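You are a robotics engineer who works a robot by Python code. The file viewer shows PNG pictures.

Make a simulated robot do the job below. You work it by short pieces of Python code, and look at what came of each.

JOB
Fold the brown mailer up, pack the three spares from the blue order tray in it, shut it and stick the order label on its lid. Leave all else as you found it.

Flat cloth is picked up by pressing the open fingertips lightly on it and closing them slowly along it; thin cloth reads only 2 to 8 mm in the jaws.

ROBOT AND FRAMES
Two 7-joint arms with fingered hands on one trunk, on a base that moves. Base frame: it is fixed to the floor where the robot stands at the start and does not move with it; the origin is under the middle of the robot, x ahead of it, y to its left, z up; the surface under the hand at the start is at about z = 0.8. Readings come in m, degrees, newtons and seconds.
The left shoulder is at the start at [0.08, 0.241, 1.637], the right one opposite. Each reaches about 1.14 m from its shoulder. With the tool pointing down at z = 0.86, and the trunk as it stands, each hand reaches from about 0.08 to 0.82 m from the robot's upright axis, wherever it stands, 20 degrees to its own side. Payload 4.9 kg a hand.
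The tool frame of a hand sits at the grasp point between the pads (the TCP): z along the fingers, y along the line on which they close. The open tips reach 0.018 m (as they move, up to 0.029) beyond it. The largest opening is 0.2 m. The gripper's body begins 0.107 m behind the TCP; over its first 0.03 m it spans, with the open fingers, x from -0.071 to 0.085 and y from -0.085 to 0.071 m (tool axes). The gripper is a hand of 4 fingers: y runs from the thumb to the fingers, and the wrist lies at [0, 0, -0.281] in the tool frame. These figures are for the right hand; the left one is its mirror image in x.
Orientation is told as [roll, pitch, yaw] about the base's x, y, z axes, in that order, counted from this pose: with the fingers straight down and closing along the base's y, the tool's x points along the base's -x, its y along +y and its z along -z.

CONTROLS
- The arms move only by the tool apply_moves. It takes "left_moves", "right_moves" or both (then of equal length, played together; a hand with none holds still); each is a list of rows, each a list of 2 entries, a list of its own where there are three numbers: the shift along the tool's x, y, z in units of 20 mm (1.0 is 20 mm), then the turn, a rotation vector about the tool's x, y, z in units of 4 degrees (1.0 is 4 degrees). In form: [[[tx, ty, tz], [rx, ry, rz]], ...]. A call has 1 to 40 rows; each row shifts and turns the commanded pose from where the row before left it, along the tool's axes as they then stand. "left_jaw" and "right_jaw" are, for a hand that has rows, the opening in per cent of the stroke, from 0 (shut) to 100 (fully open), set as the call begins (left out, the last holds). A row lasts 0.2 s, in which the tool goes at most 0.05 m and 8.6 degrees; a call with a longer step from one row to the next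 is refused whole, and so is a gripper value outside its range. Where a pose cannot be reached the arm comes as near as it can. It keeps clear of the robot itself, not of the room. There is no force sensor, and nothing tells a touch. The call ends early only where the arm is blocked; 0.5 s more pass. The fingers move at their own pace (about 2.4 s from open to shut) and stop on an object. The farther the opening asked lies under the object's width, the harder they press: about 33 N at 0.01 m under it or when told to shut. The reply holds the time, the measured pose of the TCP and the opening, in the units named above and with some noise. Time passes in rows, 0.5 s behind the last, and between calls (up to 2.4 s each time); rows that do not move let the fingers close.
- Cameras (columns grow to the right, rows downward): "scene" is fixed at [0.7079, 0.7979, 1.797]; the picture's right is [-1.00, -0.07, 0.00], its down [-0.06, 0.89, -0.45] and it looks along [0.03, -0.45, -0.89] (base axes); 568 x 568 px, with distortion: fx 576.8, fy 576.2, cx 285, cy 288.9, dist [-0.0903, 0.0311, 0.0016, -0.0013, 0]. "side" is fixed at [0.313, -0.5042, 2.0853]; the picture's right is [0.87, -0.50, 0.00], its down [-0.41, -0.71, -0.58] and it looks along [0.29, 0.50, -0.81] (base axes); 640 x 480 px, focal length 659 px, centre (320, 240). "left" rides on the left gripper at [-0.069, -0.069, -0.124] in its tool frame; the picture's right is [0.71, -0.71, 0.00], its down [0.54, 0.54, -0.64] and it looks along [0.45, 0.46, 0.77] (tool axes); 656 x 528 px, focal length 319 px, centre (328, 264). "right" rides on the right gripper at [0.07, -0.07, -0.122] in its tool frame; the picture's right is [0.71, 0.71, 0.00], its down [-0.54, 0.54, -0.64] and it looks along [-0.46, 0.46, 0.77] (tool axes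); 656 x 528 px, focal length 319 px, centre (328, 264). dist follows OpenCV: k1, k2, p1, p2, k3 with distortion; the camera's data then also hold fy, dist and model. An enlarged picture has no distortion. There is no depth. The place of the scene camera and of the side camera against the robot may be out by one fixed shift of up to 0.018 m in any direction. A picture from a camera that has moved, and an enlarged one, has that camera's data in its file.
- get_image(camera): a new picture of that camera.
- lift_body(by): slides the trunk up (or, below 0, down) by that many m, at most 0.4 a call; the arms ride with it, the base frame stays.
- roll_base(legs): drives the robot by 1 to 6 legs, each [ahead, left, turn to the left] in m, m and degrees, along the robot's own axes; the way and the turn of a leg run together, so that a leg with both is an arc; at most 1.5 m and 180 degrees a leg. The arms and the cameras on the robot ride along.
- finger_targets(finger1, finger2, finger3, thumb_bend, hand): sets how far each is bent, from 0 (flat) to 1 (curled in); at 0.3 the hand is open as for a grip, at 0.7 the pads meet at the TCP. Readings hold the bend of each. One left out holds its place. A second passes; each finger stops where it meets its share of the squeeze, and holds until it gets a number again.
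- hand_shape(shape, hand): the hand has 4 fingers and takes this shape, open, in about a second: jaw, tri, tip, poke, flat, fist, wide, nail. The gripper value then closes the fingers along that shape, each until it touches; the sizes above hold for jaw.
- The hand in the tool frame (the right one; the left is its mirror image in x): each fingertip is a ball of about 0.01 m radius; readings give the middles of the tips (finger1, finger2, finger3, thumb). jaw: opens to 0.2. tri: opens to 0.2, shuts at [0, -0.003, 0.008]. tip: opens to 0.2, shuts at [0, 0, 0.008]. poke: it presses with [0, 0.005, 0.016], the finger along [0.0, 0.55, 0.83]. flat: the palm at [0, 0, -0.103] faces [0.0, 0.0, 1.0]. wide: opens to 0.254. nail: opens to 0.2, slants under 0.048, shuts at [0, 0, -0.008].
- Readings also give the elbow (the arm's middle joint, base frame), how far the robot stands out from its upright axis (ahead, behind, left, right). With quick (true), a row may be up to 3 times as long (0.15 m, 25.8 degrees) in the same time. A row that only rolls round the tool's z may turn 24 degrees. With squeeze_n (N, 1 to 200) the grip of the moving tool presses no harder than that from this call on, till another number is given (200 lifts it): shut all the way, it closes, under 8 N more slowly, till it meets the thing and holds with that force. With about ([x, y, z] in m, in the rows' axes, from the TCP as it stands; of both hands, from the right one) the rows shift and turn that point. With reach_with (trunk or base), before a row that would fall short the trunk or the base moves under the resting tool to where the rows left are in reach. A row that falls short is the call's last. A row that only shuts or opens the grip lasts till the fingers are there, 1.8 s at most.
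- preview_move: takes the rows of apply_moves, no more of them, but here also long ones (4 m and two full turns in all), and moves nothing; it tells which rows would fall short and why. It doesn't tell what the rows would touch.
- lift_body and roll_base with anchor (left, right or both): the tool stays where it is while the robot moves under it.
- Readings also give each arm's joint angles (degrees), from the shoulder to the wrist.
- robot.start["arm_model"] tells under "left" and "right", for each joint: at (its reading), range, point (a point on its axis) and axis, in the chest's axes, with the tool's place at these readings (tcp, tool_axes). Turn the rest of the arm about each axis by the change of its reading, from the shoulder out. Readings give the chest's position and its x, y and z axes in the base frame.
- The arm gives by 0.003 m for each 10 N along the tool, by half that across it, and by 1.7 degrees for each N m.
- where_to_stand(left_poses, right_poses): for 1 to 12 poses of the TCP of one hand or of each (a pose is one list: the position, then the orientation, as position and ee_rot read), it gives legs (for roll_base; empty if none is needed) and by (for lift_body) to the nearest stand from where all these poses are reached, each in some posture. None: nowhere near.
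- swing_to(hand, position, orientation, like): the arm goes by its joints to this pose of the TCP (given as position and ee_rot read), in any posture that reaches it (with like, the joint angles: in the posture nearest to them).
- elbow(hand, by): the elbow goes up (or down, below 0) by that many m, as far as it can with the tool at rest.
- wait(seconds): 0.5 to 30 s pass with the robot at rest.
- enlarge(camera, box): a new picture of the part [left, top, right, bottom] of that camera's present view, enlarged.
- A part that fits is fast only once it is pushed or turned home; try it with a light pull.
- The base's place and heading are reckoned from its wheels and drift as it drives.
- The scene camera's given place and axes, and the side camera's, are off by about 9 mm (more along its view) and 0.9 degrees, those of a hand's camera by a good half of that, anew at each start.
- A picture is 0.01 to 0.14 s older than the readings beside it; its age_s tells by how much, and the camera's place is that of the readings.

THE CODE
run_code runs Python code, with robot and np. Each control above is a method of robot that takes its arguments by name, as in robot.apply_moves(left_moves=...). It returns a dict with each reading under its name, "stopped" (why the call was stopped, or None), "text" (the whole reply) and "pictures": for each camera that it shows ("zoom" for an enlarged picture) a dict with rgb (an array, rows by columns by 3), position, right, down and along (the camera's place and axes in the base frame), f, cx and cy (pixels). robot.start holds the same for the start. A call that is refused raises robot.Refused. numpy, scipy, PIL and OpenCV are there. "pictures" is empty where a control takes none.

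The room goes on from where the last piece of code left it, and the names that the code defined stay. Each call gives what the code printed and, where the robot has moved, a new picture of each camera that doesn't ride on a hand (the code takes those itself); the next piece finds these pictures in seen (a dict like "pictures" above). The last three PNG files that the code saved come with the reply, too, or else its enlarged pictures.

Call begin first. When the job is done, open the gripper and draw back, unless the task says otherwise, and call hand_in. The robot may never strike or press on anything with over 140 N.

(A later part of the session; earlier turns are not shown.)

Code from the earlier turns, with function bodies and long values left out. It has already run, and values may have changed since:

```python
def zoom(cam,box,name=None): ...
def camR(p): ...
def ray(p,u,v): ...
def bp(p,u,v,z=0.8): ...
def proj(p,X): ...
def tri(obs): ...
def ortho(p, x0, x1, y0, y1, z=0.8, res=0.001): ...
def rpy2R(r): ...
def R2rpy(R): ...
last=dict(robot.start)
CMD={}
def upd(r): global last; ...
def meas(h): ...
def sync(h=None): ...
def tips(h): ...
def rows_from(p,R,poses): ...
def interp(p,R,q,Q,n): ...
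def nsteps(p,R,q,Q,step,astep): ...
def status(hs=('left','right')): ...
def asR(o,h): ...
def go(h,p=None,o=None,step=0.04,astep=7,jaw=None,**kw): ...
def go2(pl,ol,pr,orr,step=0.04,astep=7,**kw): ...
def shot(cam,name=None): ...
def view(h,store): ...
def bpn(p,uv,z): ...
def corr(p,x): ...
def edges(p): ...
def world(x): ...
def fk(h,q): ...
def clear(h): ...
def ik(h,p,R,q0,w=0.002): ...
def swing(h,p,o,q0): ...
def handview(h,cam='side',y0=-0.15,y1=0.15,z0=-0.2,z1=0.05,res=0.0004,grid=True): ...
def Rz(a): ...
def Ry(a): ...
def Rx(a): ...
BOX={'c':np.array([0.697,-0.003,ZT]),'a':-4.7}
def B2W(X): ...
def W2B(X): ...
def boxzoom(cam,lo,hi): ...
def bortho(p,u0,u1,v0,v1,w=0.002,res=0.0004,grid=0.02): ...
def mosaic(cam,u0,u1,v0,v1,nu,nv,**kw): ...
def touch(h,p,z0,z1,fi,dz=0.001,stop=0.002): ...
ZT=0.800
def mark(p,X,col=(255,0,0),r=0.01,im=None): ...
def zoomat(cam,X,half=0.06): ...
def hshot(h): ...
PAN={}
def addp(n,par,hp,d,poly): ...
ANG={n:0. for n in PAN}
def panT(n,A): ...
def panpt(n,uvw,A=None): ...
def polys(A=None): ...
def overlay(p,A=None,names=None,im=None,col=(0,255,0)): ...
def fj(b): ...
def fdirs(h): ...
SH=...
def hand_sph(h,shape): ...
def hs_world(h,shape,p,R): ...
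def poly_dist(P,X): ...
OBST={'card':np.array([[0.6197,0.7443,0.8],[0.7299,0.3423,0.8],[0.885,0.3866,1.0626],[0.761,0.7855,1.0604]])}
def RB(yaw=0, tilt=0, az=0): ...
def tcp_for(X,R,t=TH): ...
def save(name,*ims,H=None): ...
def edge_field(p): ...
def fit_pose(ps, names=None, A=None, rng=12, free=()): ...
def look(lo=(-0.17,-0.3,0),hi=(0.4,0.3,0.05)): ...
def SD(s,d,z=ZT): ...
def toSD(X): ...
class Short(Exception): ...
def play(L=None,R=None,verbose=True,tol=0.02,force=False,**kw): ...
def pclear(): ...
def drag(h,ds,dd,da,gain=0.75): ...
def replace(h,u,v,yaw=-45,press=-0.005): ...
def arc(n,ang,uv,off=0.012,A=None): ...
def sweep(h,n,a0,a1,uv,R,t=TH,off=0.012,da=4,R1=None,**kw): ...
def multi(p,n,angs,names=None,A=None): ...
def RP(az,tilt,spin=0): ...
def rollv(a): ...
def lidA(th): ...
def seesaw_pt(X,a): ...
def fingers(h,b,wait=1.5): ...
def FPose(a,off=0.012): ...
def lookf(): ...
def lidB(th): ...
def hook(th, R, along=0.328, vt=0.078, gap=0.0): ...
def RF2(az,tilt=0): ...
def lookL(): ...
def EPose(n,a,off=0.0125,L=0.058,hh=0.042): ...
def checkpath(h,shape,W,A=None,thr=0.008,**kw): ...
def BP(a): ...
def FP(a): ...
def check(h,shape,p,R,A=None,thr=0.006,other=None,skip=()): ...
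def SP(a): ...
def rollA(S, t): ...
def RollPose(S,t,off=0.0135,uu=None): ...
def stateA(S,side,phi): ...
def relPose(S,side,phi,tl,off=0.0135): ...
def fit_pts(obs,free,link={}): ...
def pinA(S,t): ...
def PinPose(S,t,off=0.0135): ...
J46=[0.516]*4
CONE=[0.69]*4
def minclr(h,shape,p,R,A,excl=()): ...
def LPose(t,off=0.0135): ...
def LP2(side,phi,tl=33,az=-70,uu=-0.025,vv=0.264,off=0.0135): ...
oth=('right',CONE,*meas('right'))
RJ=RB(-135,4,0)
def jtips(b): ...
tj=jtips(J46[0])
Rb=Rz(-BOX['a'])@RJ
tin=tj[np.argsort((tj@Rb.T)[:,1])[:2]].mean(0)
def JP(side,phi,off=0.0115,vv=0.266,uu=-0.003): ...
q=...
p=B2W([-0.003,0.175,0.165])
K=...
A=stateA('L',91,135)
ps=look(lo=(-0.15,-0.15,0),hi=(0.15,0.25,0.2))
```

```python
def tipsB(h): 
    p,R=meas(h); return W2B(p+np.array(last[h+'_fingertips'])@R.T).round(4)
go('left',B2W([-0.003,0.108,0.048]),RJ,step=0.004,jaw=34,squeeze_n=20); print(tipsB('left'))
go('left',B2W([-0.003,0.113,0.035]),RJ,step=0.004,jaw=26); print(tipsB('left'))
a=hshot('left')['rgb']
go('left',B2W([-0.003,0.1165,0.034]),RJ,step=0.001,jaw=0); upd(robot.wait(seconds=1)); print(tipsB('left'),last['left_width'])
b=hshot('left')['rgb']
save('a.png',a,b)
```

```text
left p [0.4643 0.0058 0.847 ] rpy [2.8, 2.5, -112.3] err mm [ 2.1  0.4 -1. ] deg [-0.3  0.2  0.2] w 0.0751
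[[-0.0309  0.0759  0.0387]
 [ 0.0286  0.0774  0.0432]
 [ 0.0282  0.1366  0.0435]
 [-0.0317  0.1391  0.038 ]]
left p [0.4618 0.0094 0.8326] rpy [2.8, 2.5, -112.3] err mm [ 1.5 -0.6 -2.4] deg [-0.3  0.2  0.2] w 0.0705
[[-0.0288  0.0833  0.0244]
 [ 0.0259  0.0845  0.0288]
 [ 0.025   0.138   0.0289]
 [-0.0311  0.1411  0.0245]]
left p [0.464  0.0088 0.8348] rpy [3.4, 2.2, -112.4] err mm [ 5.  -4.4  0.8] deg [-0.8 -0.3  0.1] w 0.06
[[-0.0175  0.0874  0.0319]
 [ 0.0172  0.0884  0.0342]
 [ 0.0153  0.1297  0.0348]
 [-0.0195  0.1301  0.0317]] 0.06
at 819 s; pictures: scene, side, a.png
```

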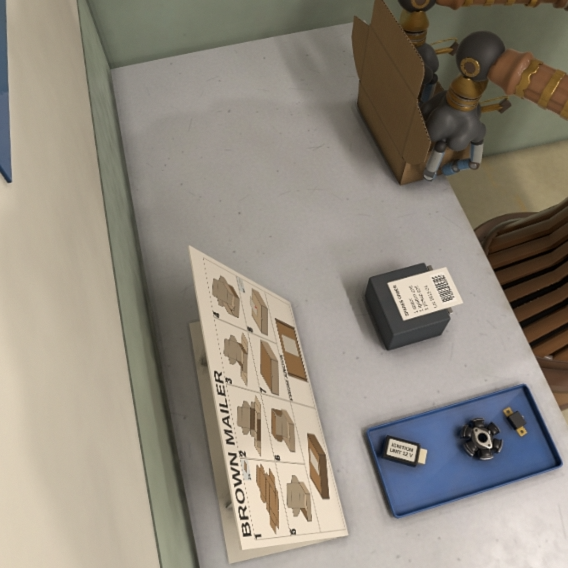

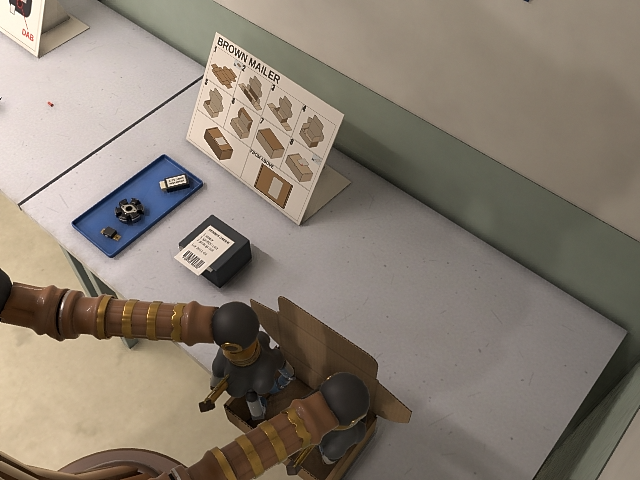

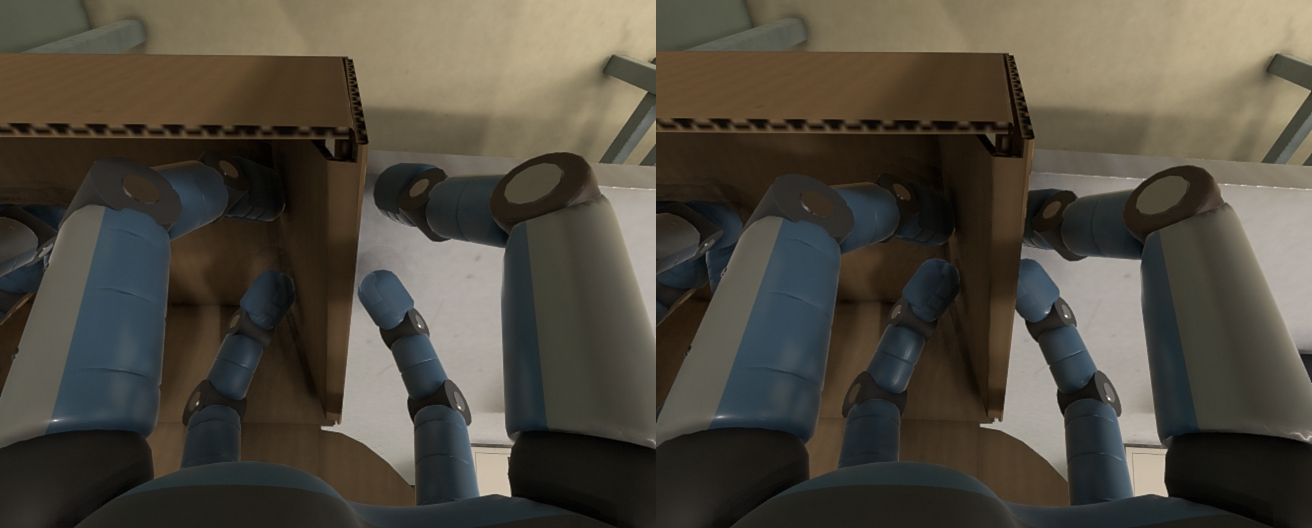

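```python
upd(robot.wait(seconds=1)); print(tipsB('left'),last['left_width'],last['left_bend']); status()
z1=zoom('left',[240,40,420,220])['rgb']; z2=zoom('left',[220,230,420,430])['rgb']
save('a.png',z1,z2)
ps=look(lo=(-0.1,0.0,0),hi=(0.1,0.18,0.1))
A=stateA('L',91,160)
save('b.png',overlay(ps[0],A,names=['sideL','front','back']),overlay(ps[1],A,names=['sideL','front','back']))
```

```text
[[-0.0175  0.0875  0.0319]
 [ 0.0171  0.0885  0.0342]
 [ 0.0152  0.1299  0.0348]
 [-0.0195  0.1302  0.0317]] 0.06 [0.64, 0.65, 0.67, 0.59]
left p [0.4637 0.009  0.8348] rpy [3.5, 2.2, -112.3] err mm [ 4.7 -4.2  0.8] deg [-0.8 -0.4  0.2] w 0.06
right p [ 0.5322 -0.1333  0.8234] rpy [9.3, 5.2, -21.8] err mm [0.1 1.6 7.9] deg [-0.3 -0.2  0.2] w 0.005
at 820 s; pictures: scene, side, a.png, b.png
```

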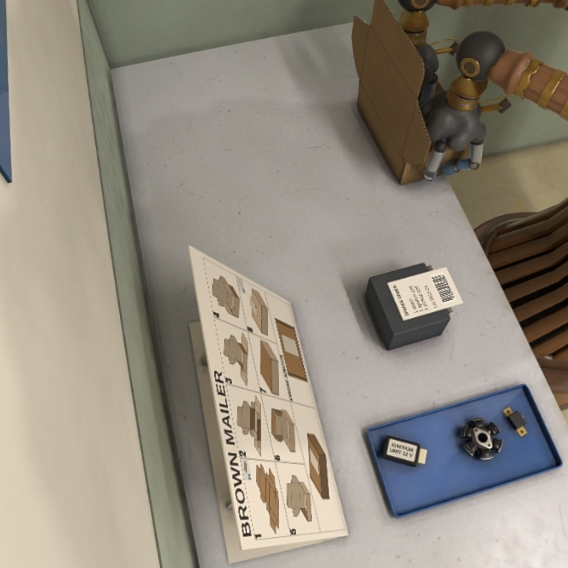

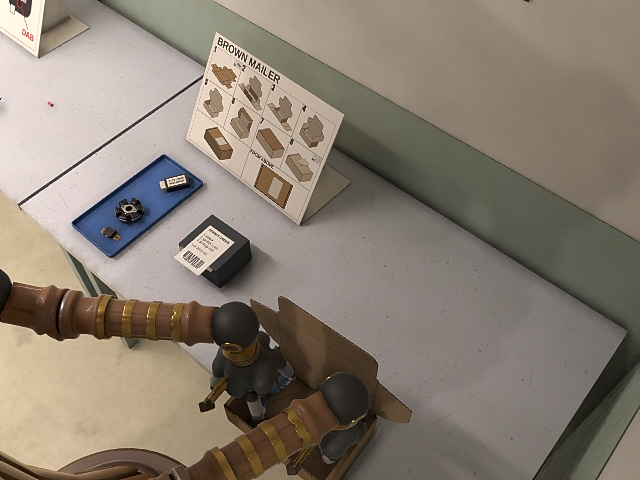

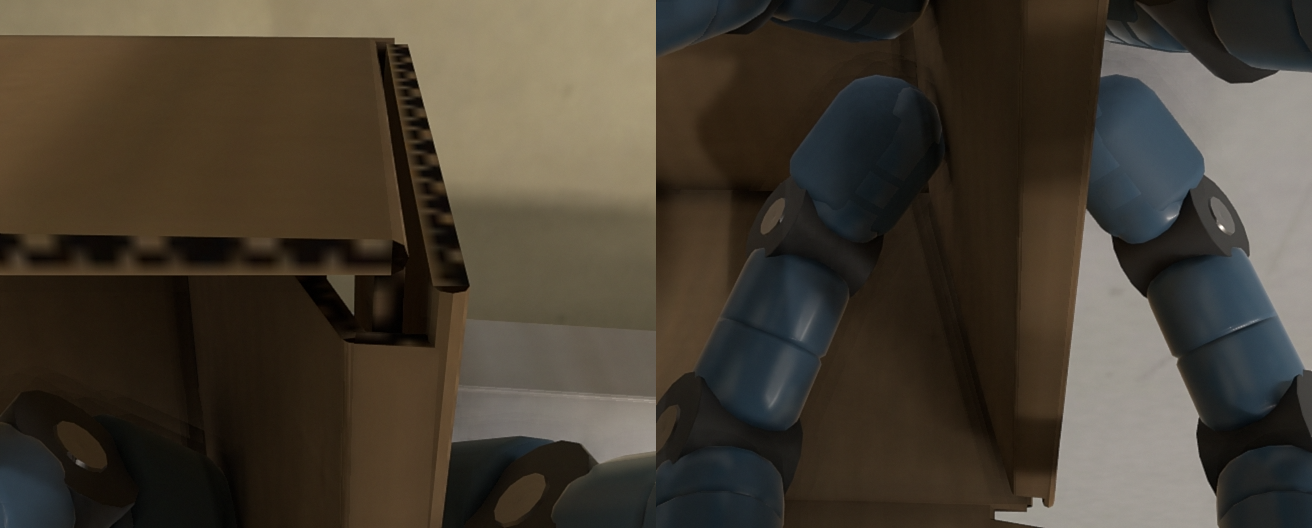

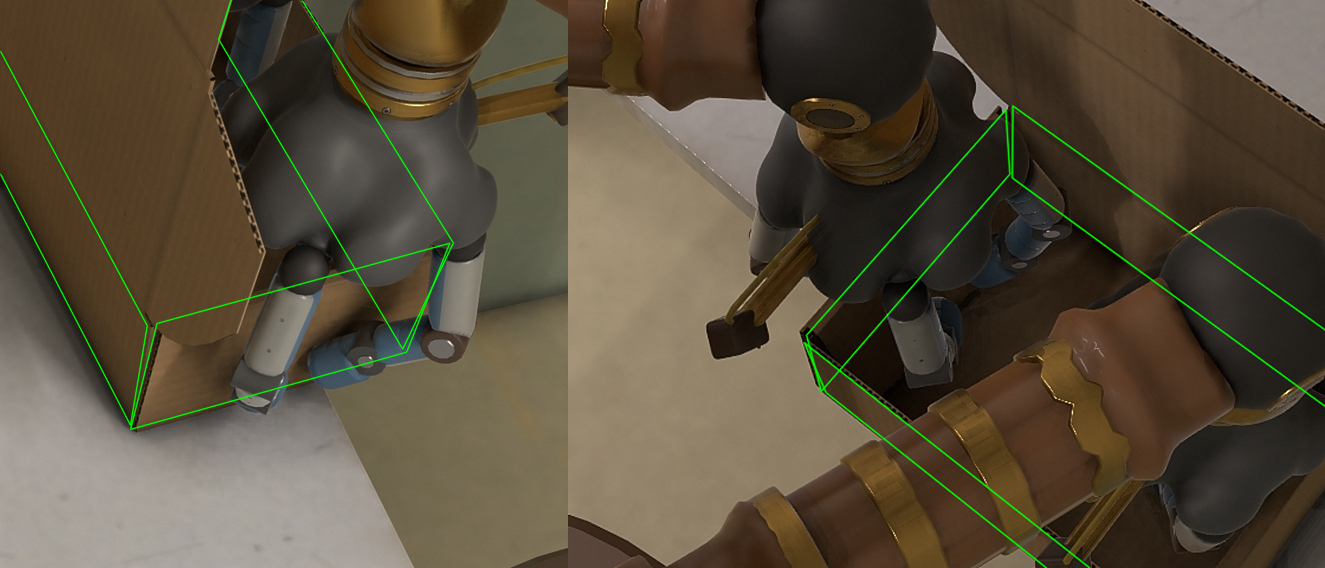

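```python
p=B2W([-0.003,0.1155,0.034])
play(L=[(p,RJ)]*5,left_jaw=0,squeeze_n=33); print(tipsB('left'),last['left_width'],last['left_bend'])
upd(robot.wait(seconds=1.5)); print(tipsB('left'),last['left_width'],last['left_bend']); status()
save('a.png',hshot('left')['rgb'])
```

```text
left p [0.4615 0.0129 0.8333] rpy [2.9, 2.7, -112.4] err mm [ 2.1  0.6 -0.7] deg [-0.1 -0.   0.1] w 0.0469
[[-0.0082  0.104   0.0358]
 [ 0.0071  0.1044  0.0369]
 [ 0.0065  0.1273  0.036 ]
 [-0.0135  0.1285  0.034 ]] 0.0469 [0.72, 0.72, 0.72, 0.62]
[[-0.0084  0.104   0.0358]
 [ 0.0076  0.1041  0.037 ]
 [ 0.0063  0.1272  0.036 ]
 [-0.0137  0.1285  0.034 ]] 0.0469 [0.73, 0.72, 0.72, 0.62]
left p [0.4613 0.0128 0.8333] rpy [2.9, 2.7, -112.5] err mm [ 1.9  0.5 -0.7] deg [-0.1 -0.  -0. ] w 0.0469
right p [ 0.5324 -0.1329  0.8235] rpy [9.3, 5.2, -21.8] err mm [0.3 2.  8. ] deg [-0.3 -0.2  0.2] w 0.0052
at 823 s; pictures: scene, side, a.png
```

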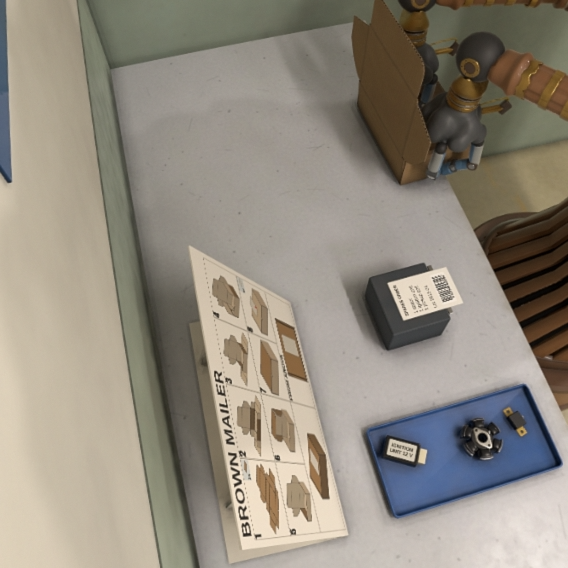

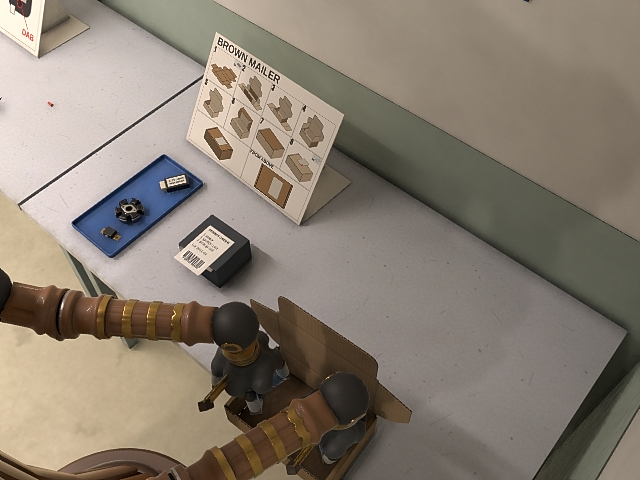

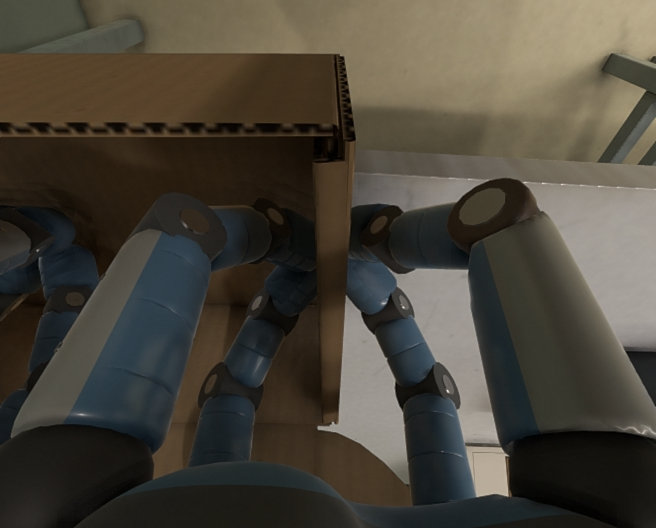

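```python
play(L=[(CMD['left'][0],RJ)]*6,left_jaw=30); upd(robot.wait(seconds=0.5)); print(tipsB('left'))
a=hshot('left')['rgb']
ANG.update(sideL=90,stripL=90,innerL=90)
go('left',B2W([-0.008,0.116,0.13]),RJ,step=0.02)
go('left',B2W([-0.03,0.05+0.12,0.17]),RJ,step=0.03)
b=hshot('left')
ps=look(lo=(-0.12,-0.2,0),hi=(0.15,0.2,0.3))
save('a.png',a,overlay(b)); save('b.png',overlay(ps[0]),overlay(ps[1]))
```

```text
left p [0.4609 0.0134 0.8314] rpy [2.9, 2.6, -112.3] err mm [ 1.5  1.1 -2.6] deg [-0.2  0.   0.2] w 0.0608
[[-0.0282  0.0884  0.0215]
 [ 0.0263  0.0884  0.0253]
 [ 0.0268  0.1439  0.0248]
 [-0.0282  0.1439  0.0215]]
left p [0.4552 0.0112 0.9293] rpy [2.9, 2.6, -112.3] err mm [ 0.7  0.3 -0.7] deg [-0.2  0.   0.2] w 0.0608
left p [0.4154 0.0524 0.968 ] rpy [2.9, 2.6, -112.3] err mm [ 1.8  0.  -2. ] deg [-0.2  0.   0.2] w 0.0608
at 828 s; pictures: scene, side, a.png, b.png
```

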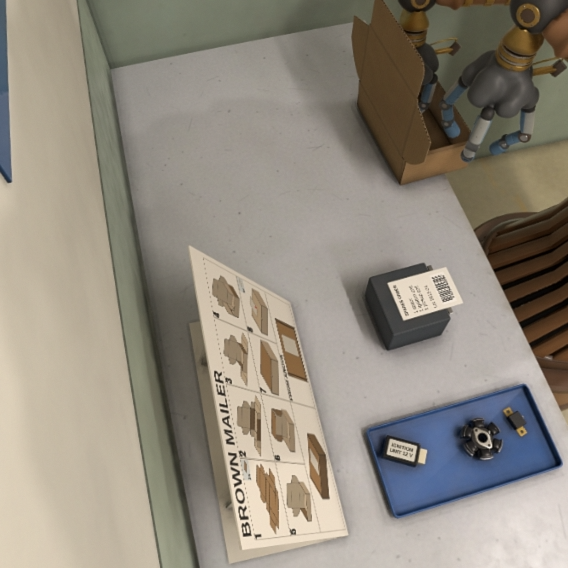

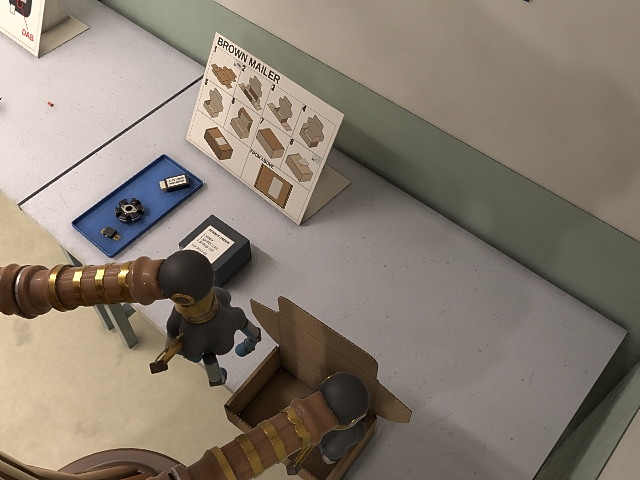

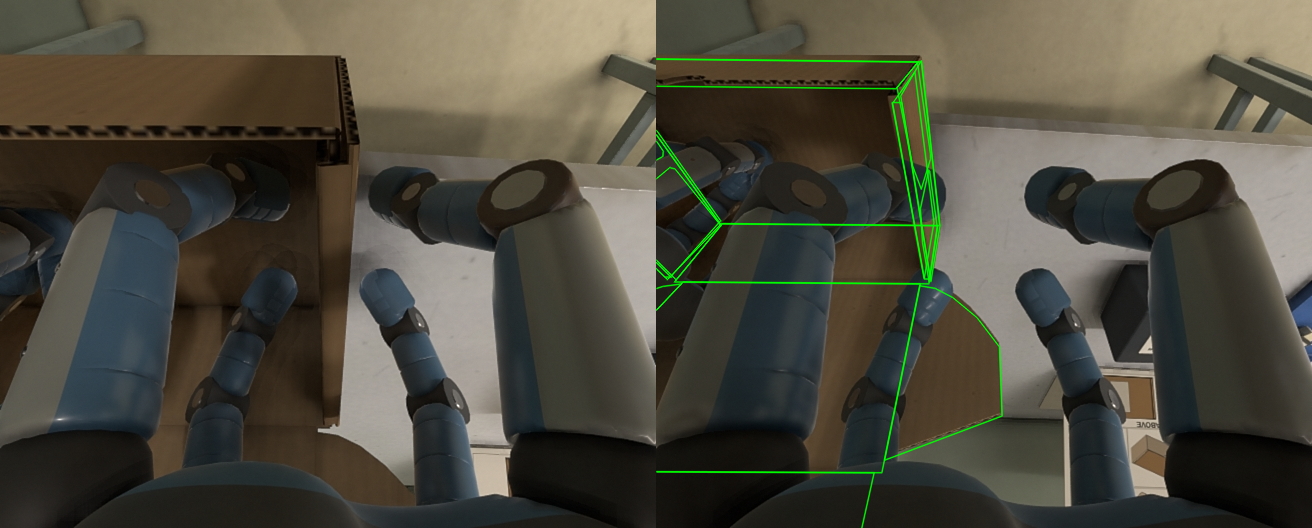

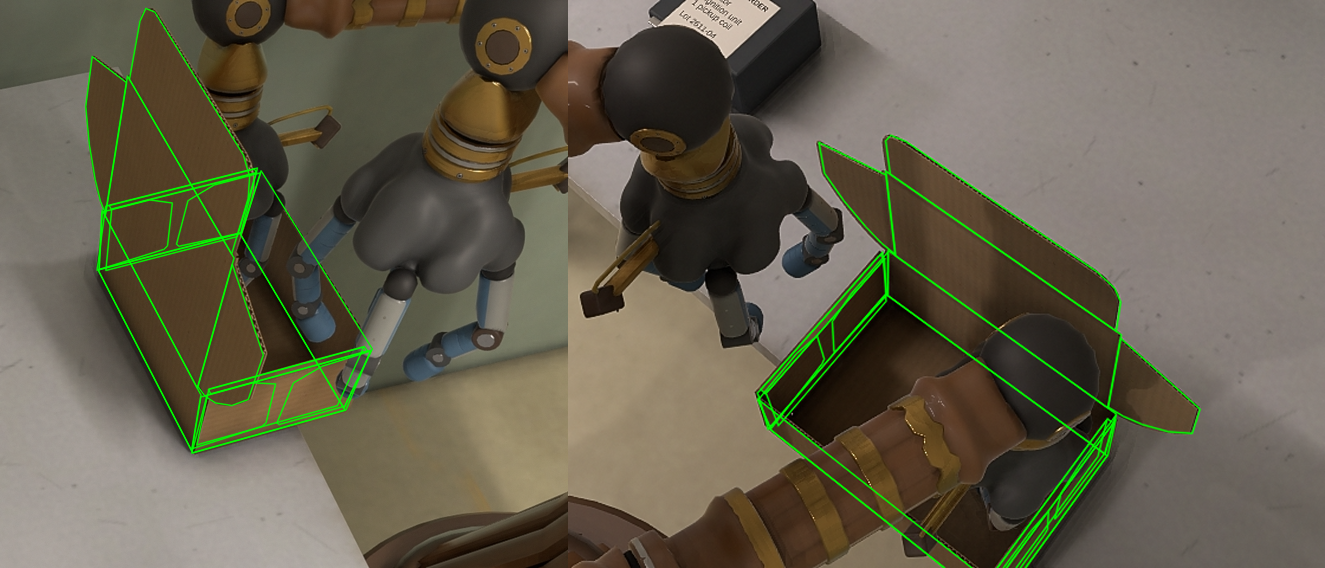

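```python
for n in ['lid','tuck','flapL','front','back','bearL']: print(n,PAN[n]['hp'],PAN[n]['poly'][:,:2].round(4).tolist())
print(SH['poke'], fj(0.69), fj(0.5))
print(check('right',CONE,*meas('right'),thr=0.02))
print(toSD(BOX['c']), [toSD(B2W([-0.0775,v,0])) for v in (-.12,.12)])
for k,P in OBST.items(): print(k,W2B(P).round(3).tolist())
```

```text
lid [0.1585 0.     0.001 ] [[0.1585, -0.1095], [0.1585, 0.1095], [0.3095, 0.1095], [0.3095, -0.1095]]
tuck [0.3095 0.     0.001 ] [[0.3095, -0.105], [0.3095, 0.105], [0.363, 0.105], [0.378, 0.099], [0.385, 0.084], [0.385, -0.084], [0.378, -0.099], [0.363, -0.105]]
flapL [0.     0.1095 0.001 ] [[0.161, 0.1095], [0.164, 0.124], [0.175, 0.141], [0.197, 0.163], [0.225, 0.181], [0.277, 0.181], [0.303, 0.1095]]
front [-0.0775  0.      0.001 ] [[-0.0775, -0.1175], [-0.0775, 0.1175], [-0.1575, 0.1175], [-0.1575, -0.1175]]
back [0.0775 0.     0.001 ] [[0.0775, -0.1175], [0.0775, 0.1175], [0.1585, 0.1175], [0.1585, -0.1175]]
bearL [0.     0.1175 0.001 ] [[0.0805, 0.1175], [0.0805, 0.187], [0.084, 0.1905], [0.14, 0.1905], [0.153, 0.166], [0.156, 0.1175]]
[[0.092, -0.06, 0.06, -0.033, 0.034, -0.038], [0.092, -0.06, 0.06, -0.033, 0.034, -0.038], [0.092, -0.06, 0.06, -0.033, 0.034, -0.038], [0.035, -0.055, 0.015, -0.017, 0, 0.008]] [ 0.0541 -0.0491  0.0323 -0.0131  0.013   0.008 ] [ 0.086 -0.056  0.074 -0.016  0.06   0.008]
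floor/f0.2:11 floor/f0.tip:4 floor/f1.2:12 floor/f1.tip:5 floor/f2.2:7 floor/f2.tip:1 floor/f3.2:6 floor/f3.tip:1 lid/palm:9 fearR/f3.0:8 fearR/f3.1:11 bearR/f2.0:8 bearR/f2.1:12 flapR/palm:18 sideR/f2.0:10 sideR/f2.1:14 sideR/f3.0:10 sideR/f3.1:14 stripR/f2.0:5 stripR/f2.1:14 stripR/f3.0:4 stripR/f3.1:16 innerR/f2.0:5 innerR/f2.1:9 innerR/f3.0:4 innerR/f3.1:8 table/f0.2:13 table/f0.tip:6 table/f1.2:14 table/f1.tip:7 table/f2.2:9 table/f2.tip:3 table/f3.2:8 table/f3.tip:3
[[0.448 0.034]] [array([[ 0.3242, -0.0373]]), array([[ 0.5639, -0.0495]])]
card [[0.425, 0.731, 0.0], [0.373, 0.317, 0.0], [0.533, 0.299, 0.263], [0.571, 0.715, 0.26]]
pr_top [[0.138, 0.344, 0.072], [0.244, 0.339, 0.072], [0.246, 0.455, 0.072], [0.14, 0.458, 0.072]]
pr0 [[0.138, 0.344, 0.072], [0.244, 0.339, 0.072], [0.244, 0.339, 0.0], [0.138, 0.344, 0.0]]
pr1 [[0.244, 0.339, 0.072], [0.246, 0.455, 0.072], [0.246, 0.455, 0.0], [0.244, 0.339, 0.0]]
pr2 [[0.246, 0.455, 0.072], [0.14, 0.458, 0.072], [0.14, 0.458, 0.0], [0.246, 0.455, 0.0]]
pr3 [[0.14, 0.458, 0.072], [0.138, 0.344, 0.072], [0.138, 0.344, 0.0], [0.14, 0.458, 0.0]]
label [[0.105, 0.364, 0.075], [0.218, 0.36, 0.075], [0.22, 0.436, 0.075], [0.107, 0.44, 0.075]]
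at 828 s; pictures: none, as the robot has not moved
```

```python
RJ=RB(-135,4,0)
go('left',B2W([-0.006,0.1165,0.13]),RJ); go('left',B2W([-0.003,0.1165,0.045]),RJ,step=0.02)
play(L=[CMD['left']]*8,left_jaw=0,squeeze_n=25); upd(robot.wait(seconds=1)); print(tipsB('left'))
pr=CMD['right'][0]+np.array([0,0,0.024])+Rz(BOX['a'])@np.array([0,0.004,0]); go('right',pr,CMD['right'][1],step=0.008)
c0=BOX['c'].copy(); a0=BOX['a']; c1=np.array([0.575,0.0,ZT]); a1=5.0
def carry(h,c,a,dz=0):
    p,R=CM0[h]; Q=Rz(a-a0); return c+Q@(p-c0)+[0,0,dz],Q@R
CM0={h:CMD[h] for h in ('left','right')}
ts=np.linspace(0,1,15)[1:]; ts=(1-np.cos(np.pi*ts))/2
L=[carry('left',c0+(c1-c0)*t,a0+(a1-a0)*t) for t in ts]; Rr=[carry('right',c0+(c1-c0)*t,a0+(a1-a0)*t) for t in ts]
play(L=L,R=Rr)
BOX['c']=c1; BOX['a']=a1
ps=look(lo=(-0.12,-0.2,0),hi=(0.15,0.2,0.3))
save('a.png',overlay(ps[0]),overlay(ps[1])); clear('left'); clear('right'); print(tipsB('left'))
```

```text
left p [0.4565 0.0131 0.9281] rpy [2.8, 2.7, -112.2] err mm [ 0.3  1.  -1.9] deg [-0.1  0.1  0.3] w 0.0608
left p [0.458  0.0126 0.8434] rpy [2.9, 2.7, -112.2] err mm [-1.  -0.6 -1.6] deg [-0.1 -0.   0.3] w 0.0608
left p [0.4587 0.0133 0.8418] rpy [2.9, 2.8, -112.4] err mm [-0.3  0.1 -3.2] deg [-0.1 -0.1  0.1] w 0.0155
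[[-0.0116  0.1057  0.0354]
 [ 0.0048  0.1061  0.0357]
 [ 0.0038  0.1283  0.0366]
 [-0.0143  0.1277  0.0338]]
right p [ 0.5291 -0.1311  0.838 ] rpy [9.4, 5.5, -21.6] err mm [-1.4  0.1 -1.5] deg [-0.1  0.1  0.4] w 0.0043
left p [0.5651 0.1151 0.843 ] rpy [3.1, 2.6, -129.9] err mm [ 3.2 -0.7 -2. ] deg [-0.3 -0.1  0. ] w 0.0159
right p [ 0.5862 -0.0436  0.8382] rpy [9.7, 5.2, -39.0] err mm [-0.7 -0.2 -1.3] deg [-0.1 -0.3  0.4] w 0.0063
left elbow [0.143  0.2167 1.1704] wall clr elbow 0.866 wrist 0.637 q [-36.6, 3.3, 22.8, 86.2, -2.3, -85.1, -26.1]
right elbow [ 0.1647 -0.1162  1.1912] wall clr elbow 0.544 wrist 0.427 q [-70.3, 17.0, 70.9, 79.1, -5.3, -82.5, -50.1]
[[-0.0081  0.1035  0.0368]
 [ 0.0081  0.1049  0.0367]
 [ 0.0072  0.1271  0.0374]
 [-0.0108  0.1266  0.0346]]
at 840 s; pictures: scene, side, a.png
```

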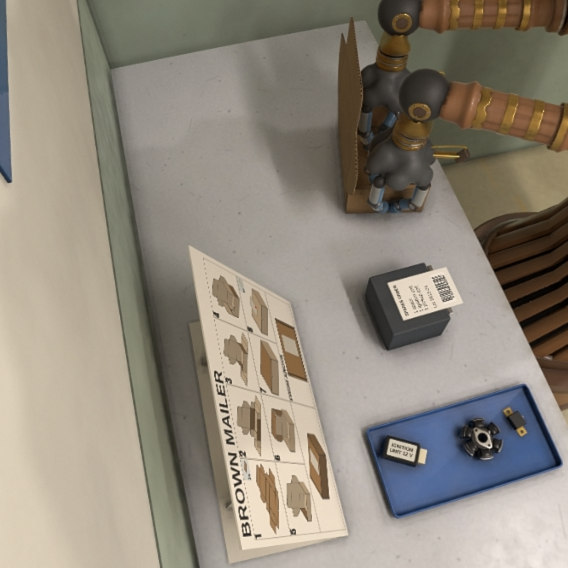

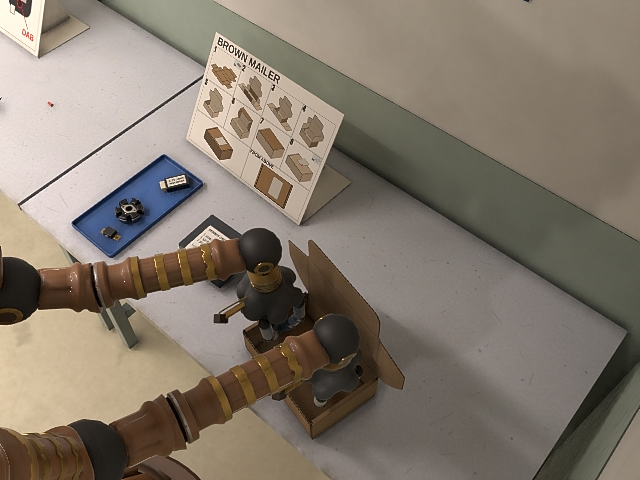

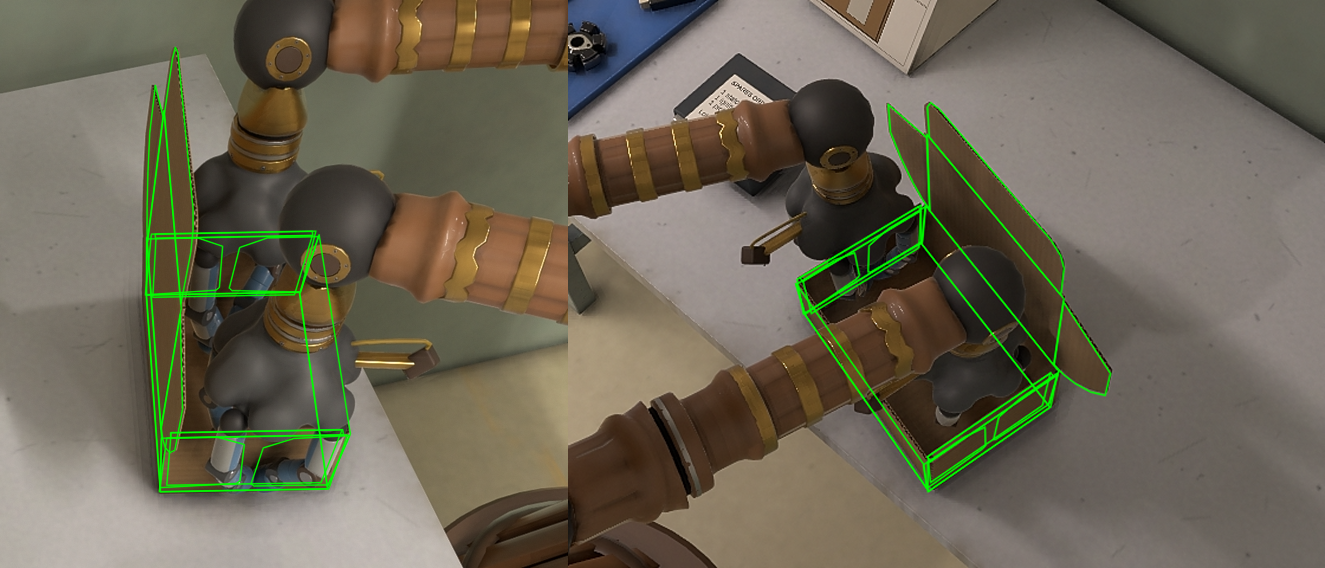

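```python
Rc=RB(-45,9,78); pc=B2W([0.015,-0.045,0.0235]); print(check('right',CONE,pc,Rc,thr=0.01))
go('right',pc+[0,0,0.012],Rc); go('right',pc-[0,0,0.0075],Rc,step=0.005)
RJ=CMD['left'][1]
play(L=[CMD['left']]*6,left_jaw=22); go('left',B2W([-0.008,0.1165,0.125]),RJ,step=0.02); go('left',B2W([-0.08,0.26,0.2]),RJ)
upd(robot.hand_shape(shape='poke',hand='left'))
ps=look(lo=(-0.12,-0.2,0),hi=(0.15,0.2,0.3))
fit_pose(ps,names=['floor','front','back','lid','tuck','flapL','flapR','sideL','sideR'],free=('back','lid','flapL','flapR'),rng=6)
save('a.png',overlay(ps[0]),overlay(ps[1])); status()
oth=('right',CONE,*meas('right'))
def FP(S,ang,az,tl,spin=0,uv=(0.245,0.165),off=0.0125,A=None):
    s=1 if S=='L' else -1; A=dict(A or ANG); A['flap'+S]=ang; R=RP(az,tl,spin)
    return tcp_for(panpt('flap'+S,[uv[0],s*uv[1],0.001-off],A),R),R,A
def minclr(h,shape,p,R,A,excl=(),other=None):
    s=check(h,shape,p,R,A,thr=0.03,other=other); d={}
    for o in s.split():
        k,v=o.split(':'); d[k]=int(v)
    v=[(vv,k) for k,vv in d.items() if not any(e in k for e in excl)]
    return min(v) if v else (30,'')
for ang in [-10,30,60,90,120,140]:
    res=[]
    for az in range(-130,-9,20):
        for tl in [35,50,65]:
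            for sp in [0,90,180,-90]:
                p,R,A=FP('L',ang,az,tl,sp)
                m=minclr('left','poke',p,R,A,excl=('flapL/f3.tip','flapL/f3.2'),other=oth); m2=minclr('left','poke',p,R,A,excl=('flapL/f3.tip',),other=oth)
                res.append((min(m[0],m2[0]+8),az,tl,sp,m[1]))
    print(ang,[r for r in sorted(res,reverse=True) if r[3]==0][:5]); print('   ',sorted(res,reverse=True)[:4])
```

```text
floor/f0.tip:4 floor/f1.tip:4 floor/f2.2:7 floor/f2.tip:1 floor/f3.2:7 floor/f3.tip:1 lid/palm:-1 stripR/f2.0:8 stripR/f3.0:8 innerR/f2.0:8 innerR/f3.0:8 table/f0.tip:6 table/f1.tip:6 table/f2.2:9 table/f2.tip:3 table/f3.2:9 table/f3.tip:3
right p [ 0.5919 -0.0426  0.8348] rpy [7.4, 4.8, -39.7] err mm [-2.   0.9 -0.7] deg [-0.2  0.  -0. ] w 0.0063
right p [ 0.5935 -0.0426  0.8245] rpy [7.2, 4.5, -39.8] err mm [-0.4  0.9  8.5] deg [-0.5 -0.1 -0.1] w 0.0063
left p [0.5641 0.1162 0.8419] rpy [3.3, 2.7, -129.9] err mm [ 2.2  0.4 -3.1] deg [-0.4 -0.3  0. ] w 0.045
left p [0.559  0.1164 0.923 ] rpy [3.4, 2.7, -129.9] err mm [ 2.1  1.  -2. ] deg [-0.5 -0.4  0. ] w 0.045
left p [0.4712 0.2541 0.9982] rpy [3.0, 2.7, -129.9] err mm [-1.4  2.1 -1.8] deg [-0.2 -0.   0. ] w 0.045
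pose [ 0.5774  0.0018  5.8898 85.4936  6.7233 -0.1977  0.5341] n 450 med 0.29
left p [0.4709 0.2543 0.9981] rpy [2.8, 2.7, -129.9] err mm [-1.7  2.3 -1.9] deg [-0.1  0.1  0. ] w 0.0
right p [ 0.5944 -0.0414  0.8239] rpy [7.1, 4.4, -39.9] err mm [0.5 2.1 7.9] deg [-0.7 -0.1 -0.2] w 0.0046
-10 [(13, -130, 65, 0, 'card/wrist'), (13, -130, 50, 0, 'flapL/f1.2'), (10, -110, 65, 0, 'flapL/f1.tip'), (10, -110, 50, 0, 'flapL/f1.tip'), (10, -110, 35, 0, 'flapL/f1.2')]
    [(16, -130, 65, -90, 'card/wrist'), (16, -130, 50, -90, 'flapL/f2.2'), (14, -110, 65, -90, 'flapL/f2.tip'), (14, -110, 50, -90, 'flapL/f2.tip')]
30 [(17, -130, 65, 0, 'flapL/f1.2'), (17, -130, 50, 0, 'flapL/f1.2'), (15, -110, 65, 0, 'flapL/f1.2'), (15, -110, 50, 0, 'flapL/f1.2'), (13, -90, 65, 0, 'flapL/f1.tip')]
    [(17, -110, 65, -90, 'flapL/f2.2'), (17, -130, 65, 0, 'flapL/f1.2'), (17, -130, 65, -90, 'flapL/f2.2'), (17, -130, 50, 0, 'flapL/f1.2')]
60 [(17, -110, 65, 0, 'flapL/f1.2'), (17, -110, 50, 0, 'flapL/f1.2'), (17, -130, 65, 0, 'flapL/f1.2'), (16, -90, 65, 0, 'flapL/f1.2'), (16, -90, 50, 0, 'flapL/f1.2')]
    [(17, -70, 65, -90, 'flapL/f2.2'), (17, -90, 65, -90, 'flapL/f2.2'), (17, -110, 65, 0, 'flapL/f1.2'), (17, -110, 50, 0, 'flapL/f1.2')]
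90 [(18, -90, 65, 0, 'flapL/f1.2'), (17, -70, 65, 0, 'flapL/f1.2'), (17, -110, 65, 0, 'flapL/f2.2'), (16, -70, 50, 0, 'flapL/f1.2'), (16, -90, 50, 0, 'flapL/f1.2')]
    [(18, -90, 65, 0, 'flapL/f1.2'), (17, -50, 65, -90, 'flapL/f2.2'), (17, -70, 65, 0, 'flapL/f1.2'), (17, -70, 65, -90, 'flapL/f2.2')]
120 [(18, -50, 65, 0, 'flapL/f1.2'), (18, -70, 65, 0, 'flapL/f1.2'), (16, -30, 65, 0, 'flapL/f1.2'), (16, -30, 50, 0, 'flapL/f1.2'), (16, -50, 50, 0, 'flapL/f1.2')]
    [(18, -50, 65, 0, 'flapL/f1.2'), (18, -70, 65, 0, 'flapL/f1.2'), (17, -30, 65, -90, 'sideL/f0.1'), (16, -10, 65, -90, 'innerL/f0.1')]
140 [(18, -30, 65, 0, 'hand/f0.2'), (18, -50, 65, 0, 'flapL/f1.2'), (15, -30, 50, 0, 'flapL/f1.2'), (15, -50, 50, 0, 'flapL/f1.2'), (8, -70, 65, 0, 'flapL/f2.2')]
    [(18, -30, 65, 0, 'hand/f0.2'), (18, -50, 65, 0, 'flapL/f1.2'), (16, -30, 65, -90, 'sideL/f0.1'), (16, -50, 65, 90, 'flapL/f0.2')]
at 849 s; pictures: scene, side, a.png
```

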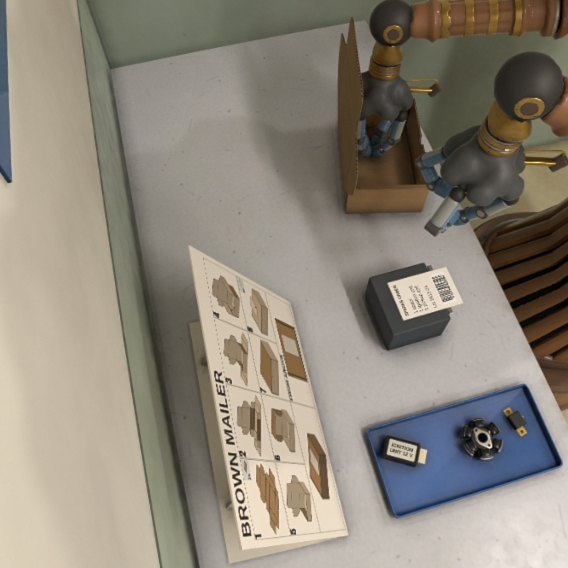

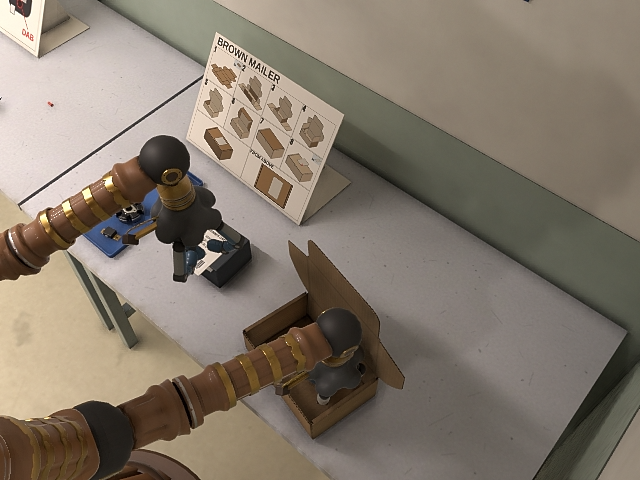

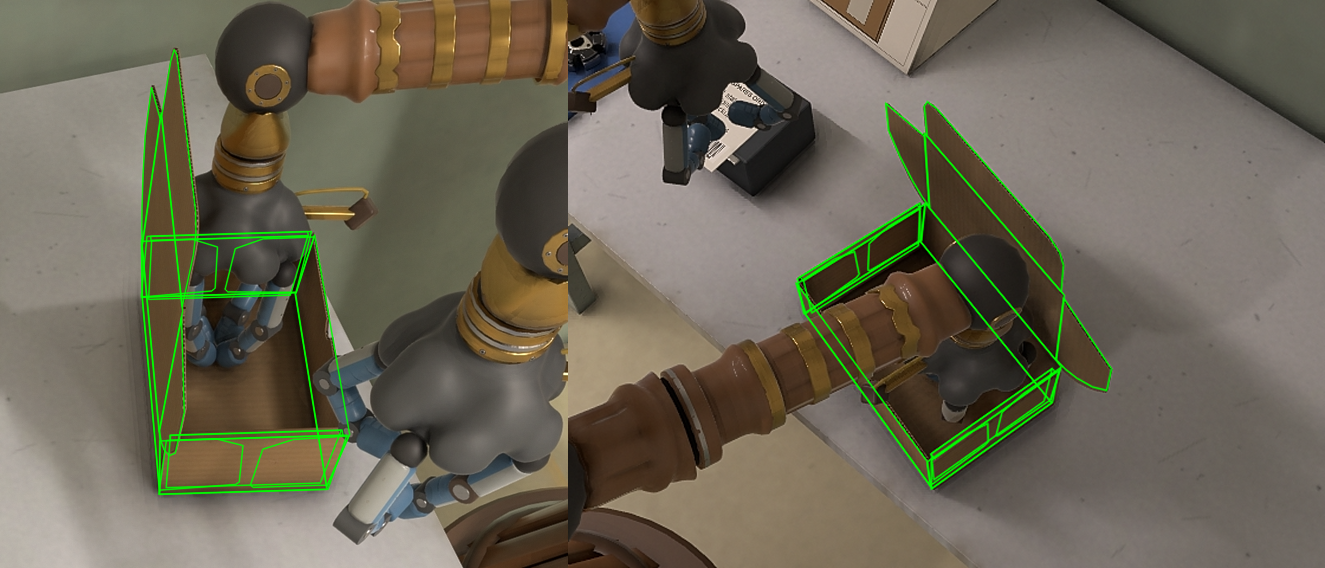

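```python
ANG.update(flapL=0,flapR=0)
def FL(ang,S='L',A=None,uv=(0.236,0.161),off=0.0125):
    s=1 if S=='L' else -1
    az=s*np.interp(ang,[-10,10,45,90,120,140],[-108,-106,-92,-70,-52,-42])
    return FP(S,ang,az,52,0,uv,off,A)
q=np.array(last['left_joint angles'])
for a in [-14,0,20,45,70,90,110,125,140]:
    p,R,A=FL(a); q,e=ik('left',p,R,q); print(a,W2B(p).round(3),np.round(q),round(e,3),check('left','poke',p,R,A if a>0 else ANG,thr=0.01,other=oth))
p,R,A=FL(-14)
W=[(B2W([0.0,0.26,0.22]),RP(-90,35)),(B2W([0.10,0.235,0.19]),R),(p,R)]
checkpath('left','poke',W,other=oth)
```

```text
-14 [0.107 0.162 0.165] [  -2.   31.   30.   51.   28. -109. -121.] 0.003 flapL/f0.2:10 flapL/f0.tip:9
0 [0.095 0.167 0.165] [  -3.   29.   31.   56.   29. -110. -119.] 0.0 flapL/f3.2:3 flapL/f3.tip:0
20 [0.076 0.168 0.164] [  -7.   23.   34.   65.   34. -109. -114.] 0.0 flapL/f3.2:5 flapL/f3.tip:0
45 [0.054 0.161 0.163] [ -12.   14.   36.   77.   42. -103. -103.] 0.0 flapL/f3.2:7 flapL/f3.tip:0
70 [0.036 0.145 0.162] [-17.   3.  34.  88.  50. -91. -90.] 0.0 flapL/f3.2:8 flapL/f3.tip:1
90 [0.027 0.128 0.162] [-19.  -4.  29.  95.  53. -78. -79.] 0.0 flapL/f1.2:10 flapL/f3.2:9 flapL/f3.tip:1
110 [0.025 0.109 0.162] [-20. -10.  22. 100.  50. -63. -65.] 0.0 flapL/f1.2:9 flapL/f3.2:9 flapL/f3.tip:1
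125 [0.027 0.095 0.162] [-20. -13.  17. 103.  43. -53. -53.] 0.0 flapL/f1.2:9 flapL/f3.2:10 flapL/f3.tip:0
140 [0.034 0.082 0.162] [-19. -14.  12. 104.  34. -47. -41.] 0.0 flapL/f1.2:8 flapL/f3.2:10 flapL/f3.tip:1
leg 0 {}
leg 1 {}
leg 2 {}
at 849 s; pictures: none, as the robot has not moved
```

```python
for p,R in W: go('left',p,R)
clear('left')
play(L=[FL(a)[:2] for a in np.arange(-8,71,6)])
A=FL(70)[2]
ps=look(lo=(-0.1,-0.15,0.0),hi=(0.15,0.22,0.31))
save('a.png',overlay(ps[0],A,['lid','tuck','flapL','flapR','back']),overlay(ps[1],A,['lid','tuck','flapL','flapR','back'])); status()
```

```text
left p [0.5505 0.2618 1.0172] rpy [35.7, -0.1, -174.2] err mm [-0.2  1.4 -2.8] deg [-0.7  0.  -0.1] w 0.0
left p [0.6556 0.2479 0.987 ] rpy [52.0, 0.0, 168.0] err mm [ 2.9  2.1 -3. ] deg [-0.  -0.   0.1] w 0.0
left p [0.6671 0.1765 0.9613] rpy [52.0, 0.0, 168.0] err mm [-0.4  2.1 -3.8] deg [-0.  -0.   0.1] w 0.0
left elbow [0.3307 0.2695 1.2423] wall clr elbow 0.854 wrist 0.844 q [4.4, 28.9, 17.3, 52.8, 37.0, -106.9, -117.0]
left p [0.5999 0.1512 0.9603] rpy [52.3, -0.1, -163.6] err mm [ 1.9  1.5 -2.1] deg [-0.3  0.   0.3] w 0.0
left p [0.5999 0.1512 0.9603] rpy [52.3, -0.1, -163.6] err mm [ 1.9  1.5 -2.1] deg [-0.3  0.   0.3] w 0.0
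right p [ 0.5949 -0.0416  0.8244] rpy [7.1, 4.4, -39.9] err mm [1.  1.9 8.4] deg [-0.7 -0.1 -0.2] w 0.0052
at 858 s; pictures: scene, side, a.png
```

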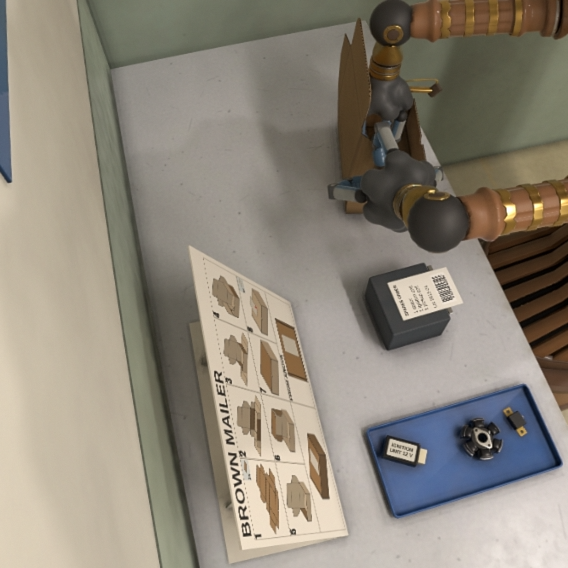

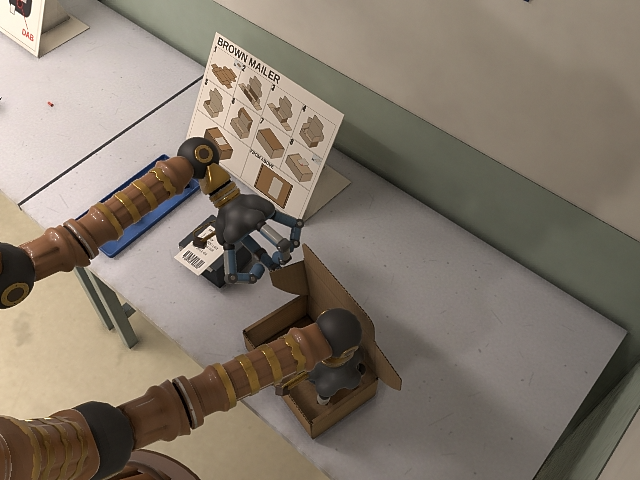

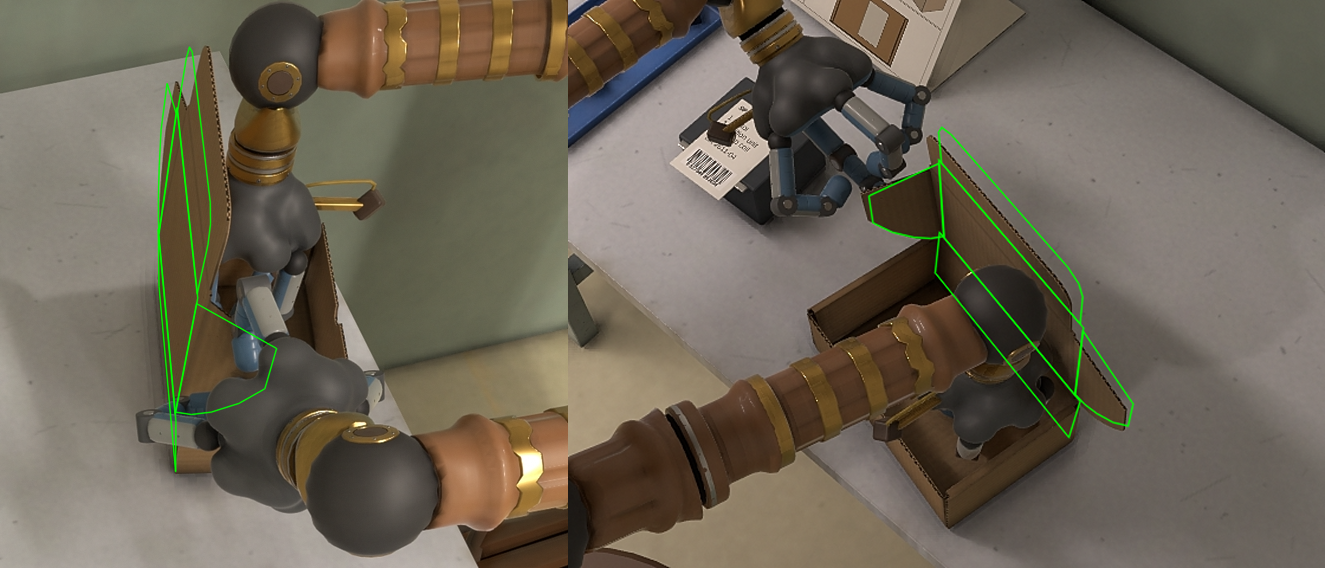

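```python
play(L=[FL(a)[:2] for a in np.arange(76,113,6)])
A=FL(112)[2]
ps=look(lo=(-0.05,-0.15,0.05),hi=(0.15,0.2,0.31))
save('a.png',overlay(ps[0],A,['lid','tuck','flapL','flapR','back']),overlay(ps[1],A,['lid','tuck','flapL','flapR','back']),overlay(hshot('left'),A,['lid','tuck','flapL'])); status()
```

```text
left p [0.5925 0.1113 0.9601] rpy [52.3, -0.1, -141.0] err mm [ 1.2  0.4 -2. ] deg [-0.3 -0.1 -0.1] w 0.0
left p [0.5925 0.1113 0.9601] rpy [52.3, -0.1, -141.0] err mm [ 1.2  0.4 -2. ] deg [-0.3 -0.1 -0.1] w 0.0
right p [ 0.5946 -0.0419  0.8239] rpy [7.1, 4.5, -39.9] err mm [0.7 1.6 7.9] deg [-0.6 -0.  -0.2] w 0.0053
at 860 s; pictures: scene, side, a.png
```

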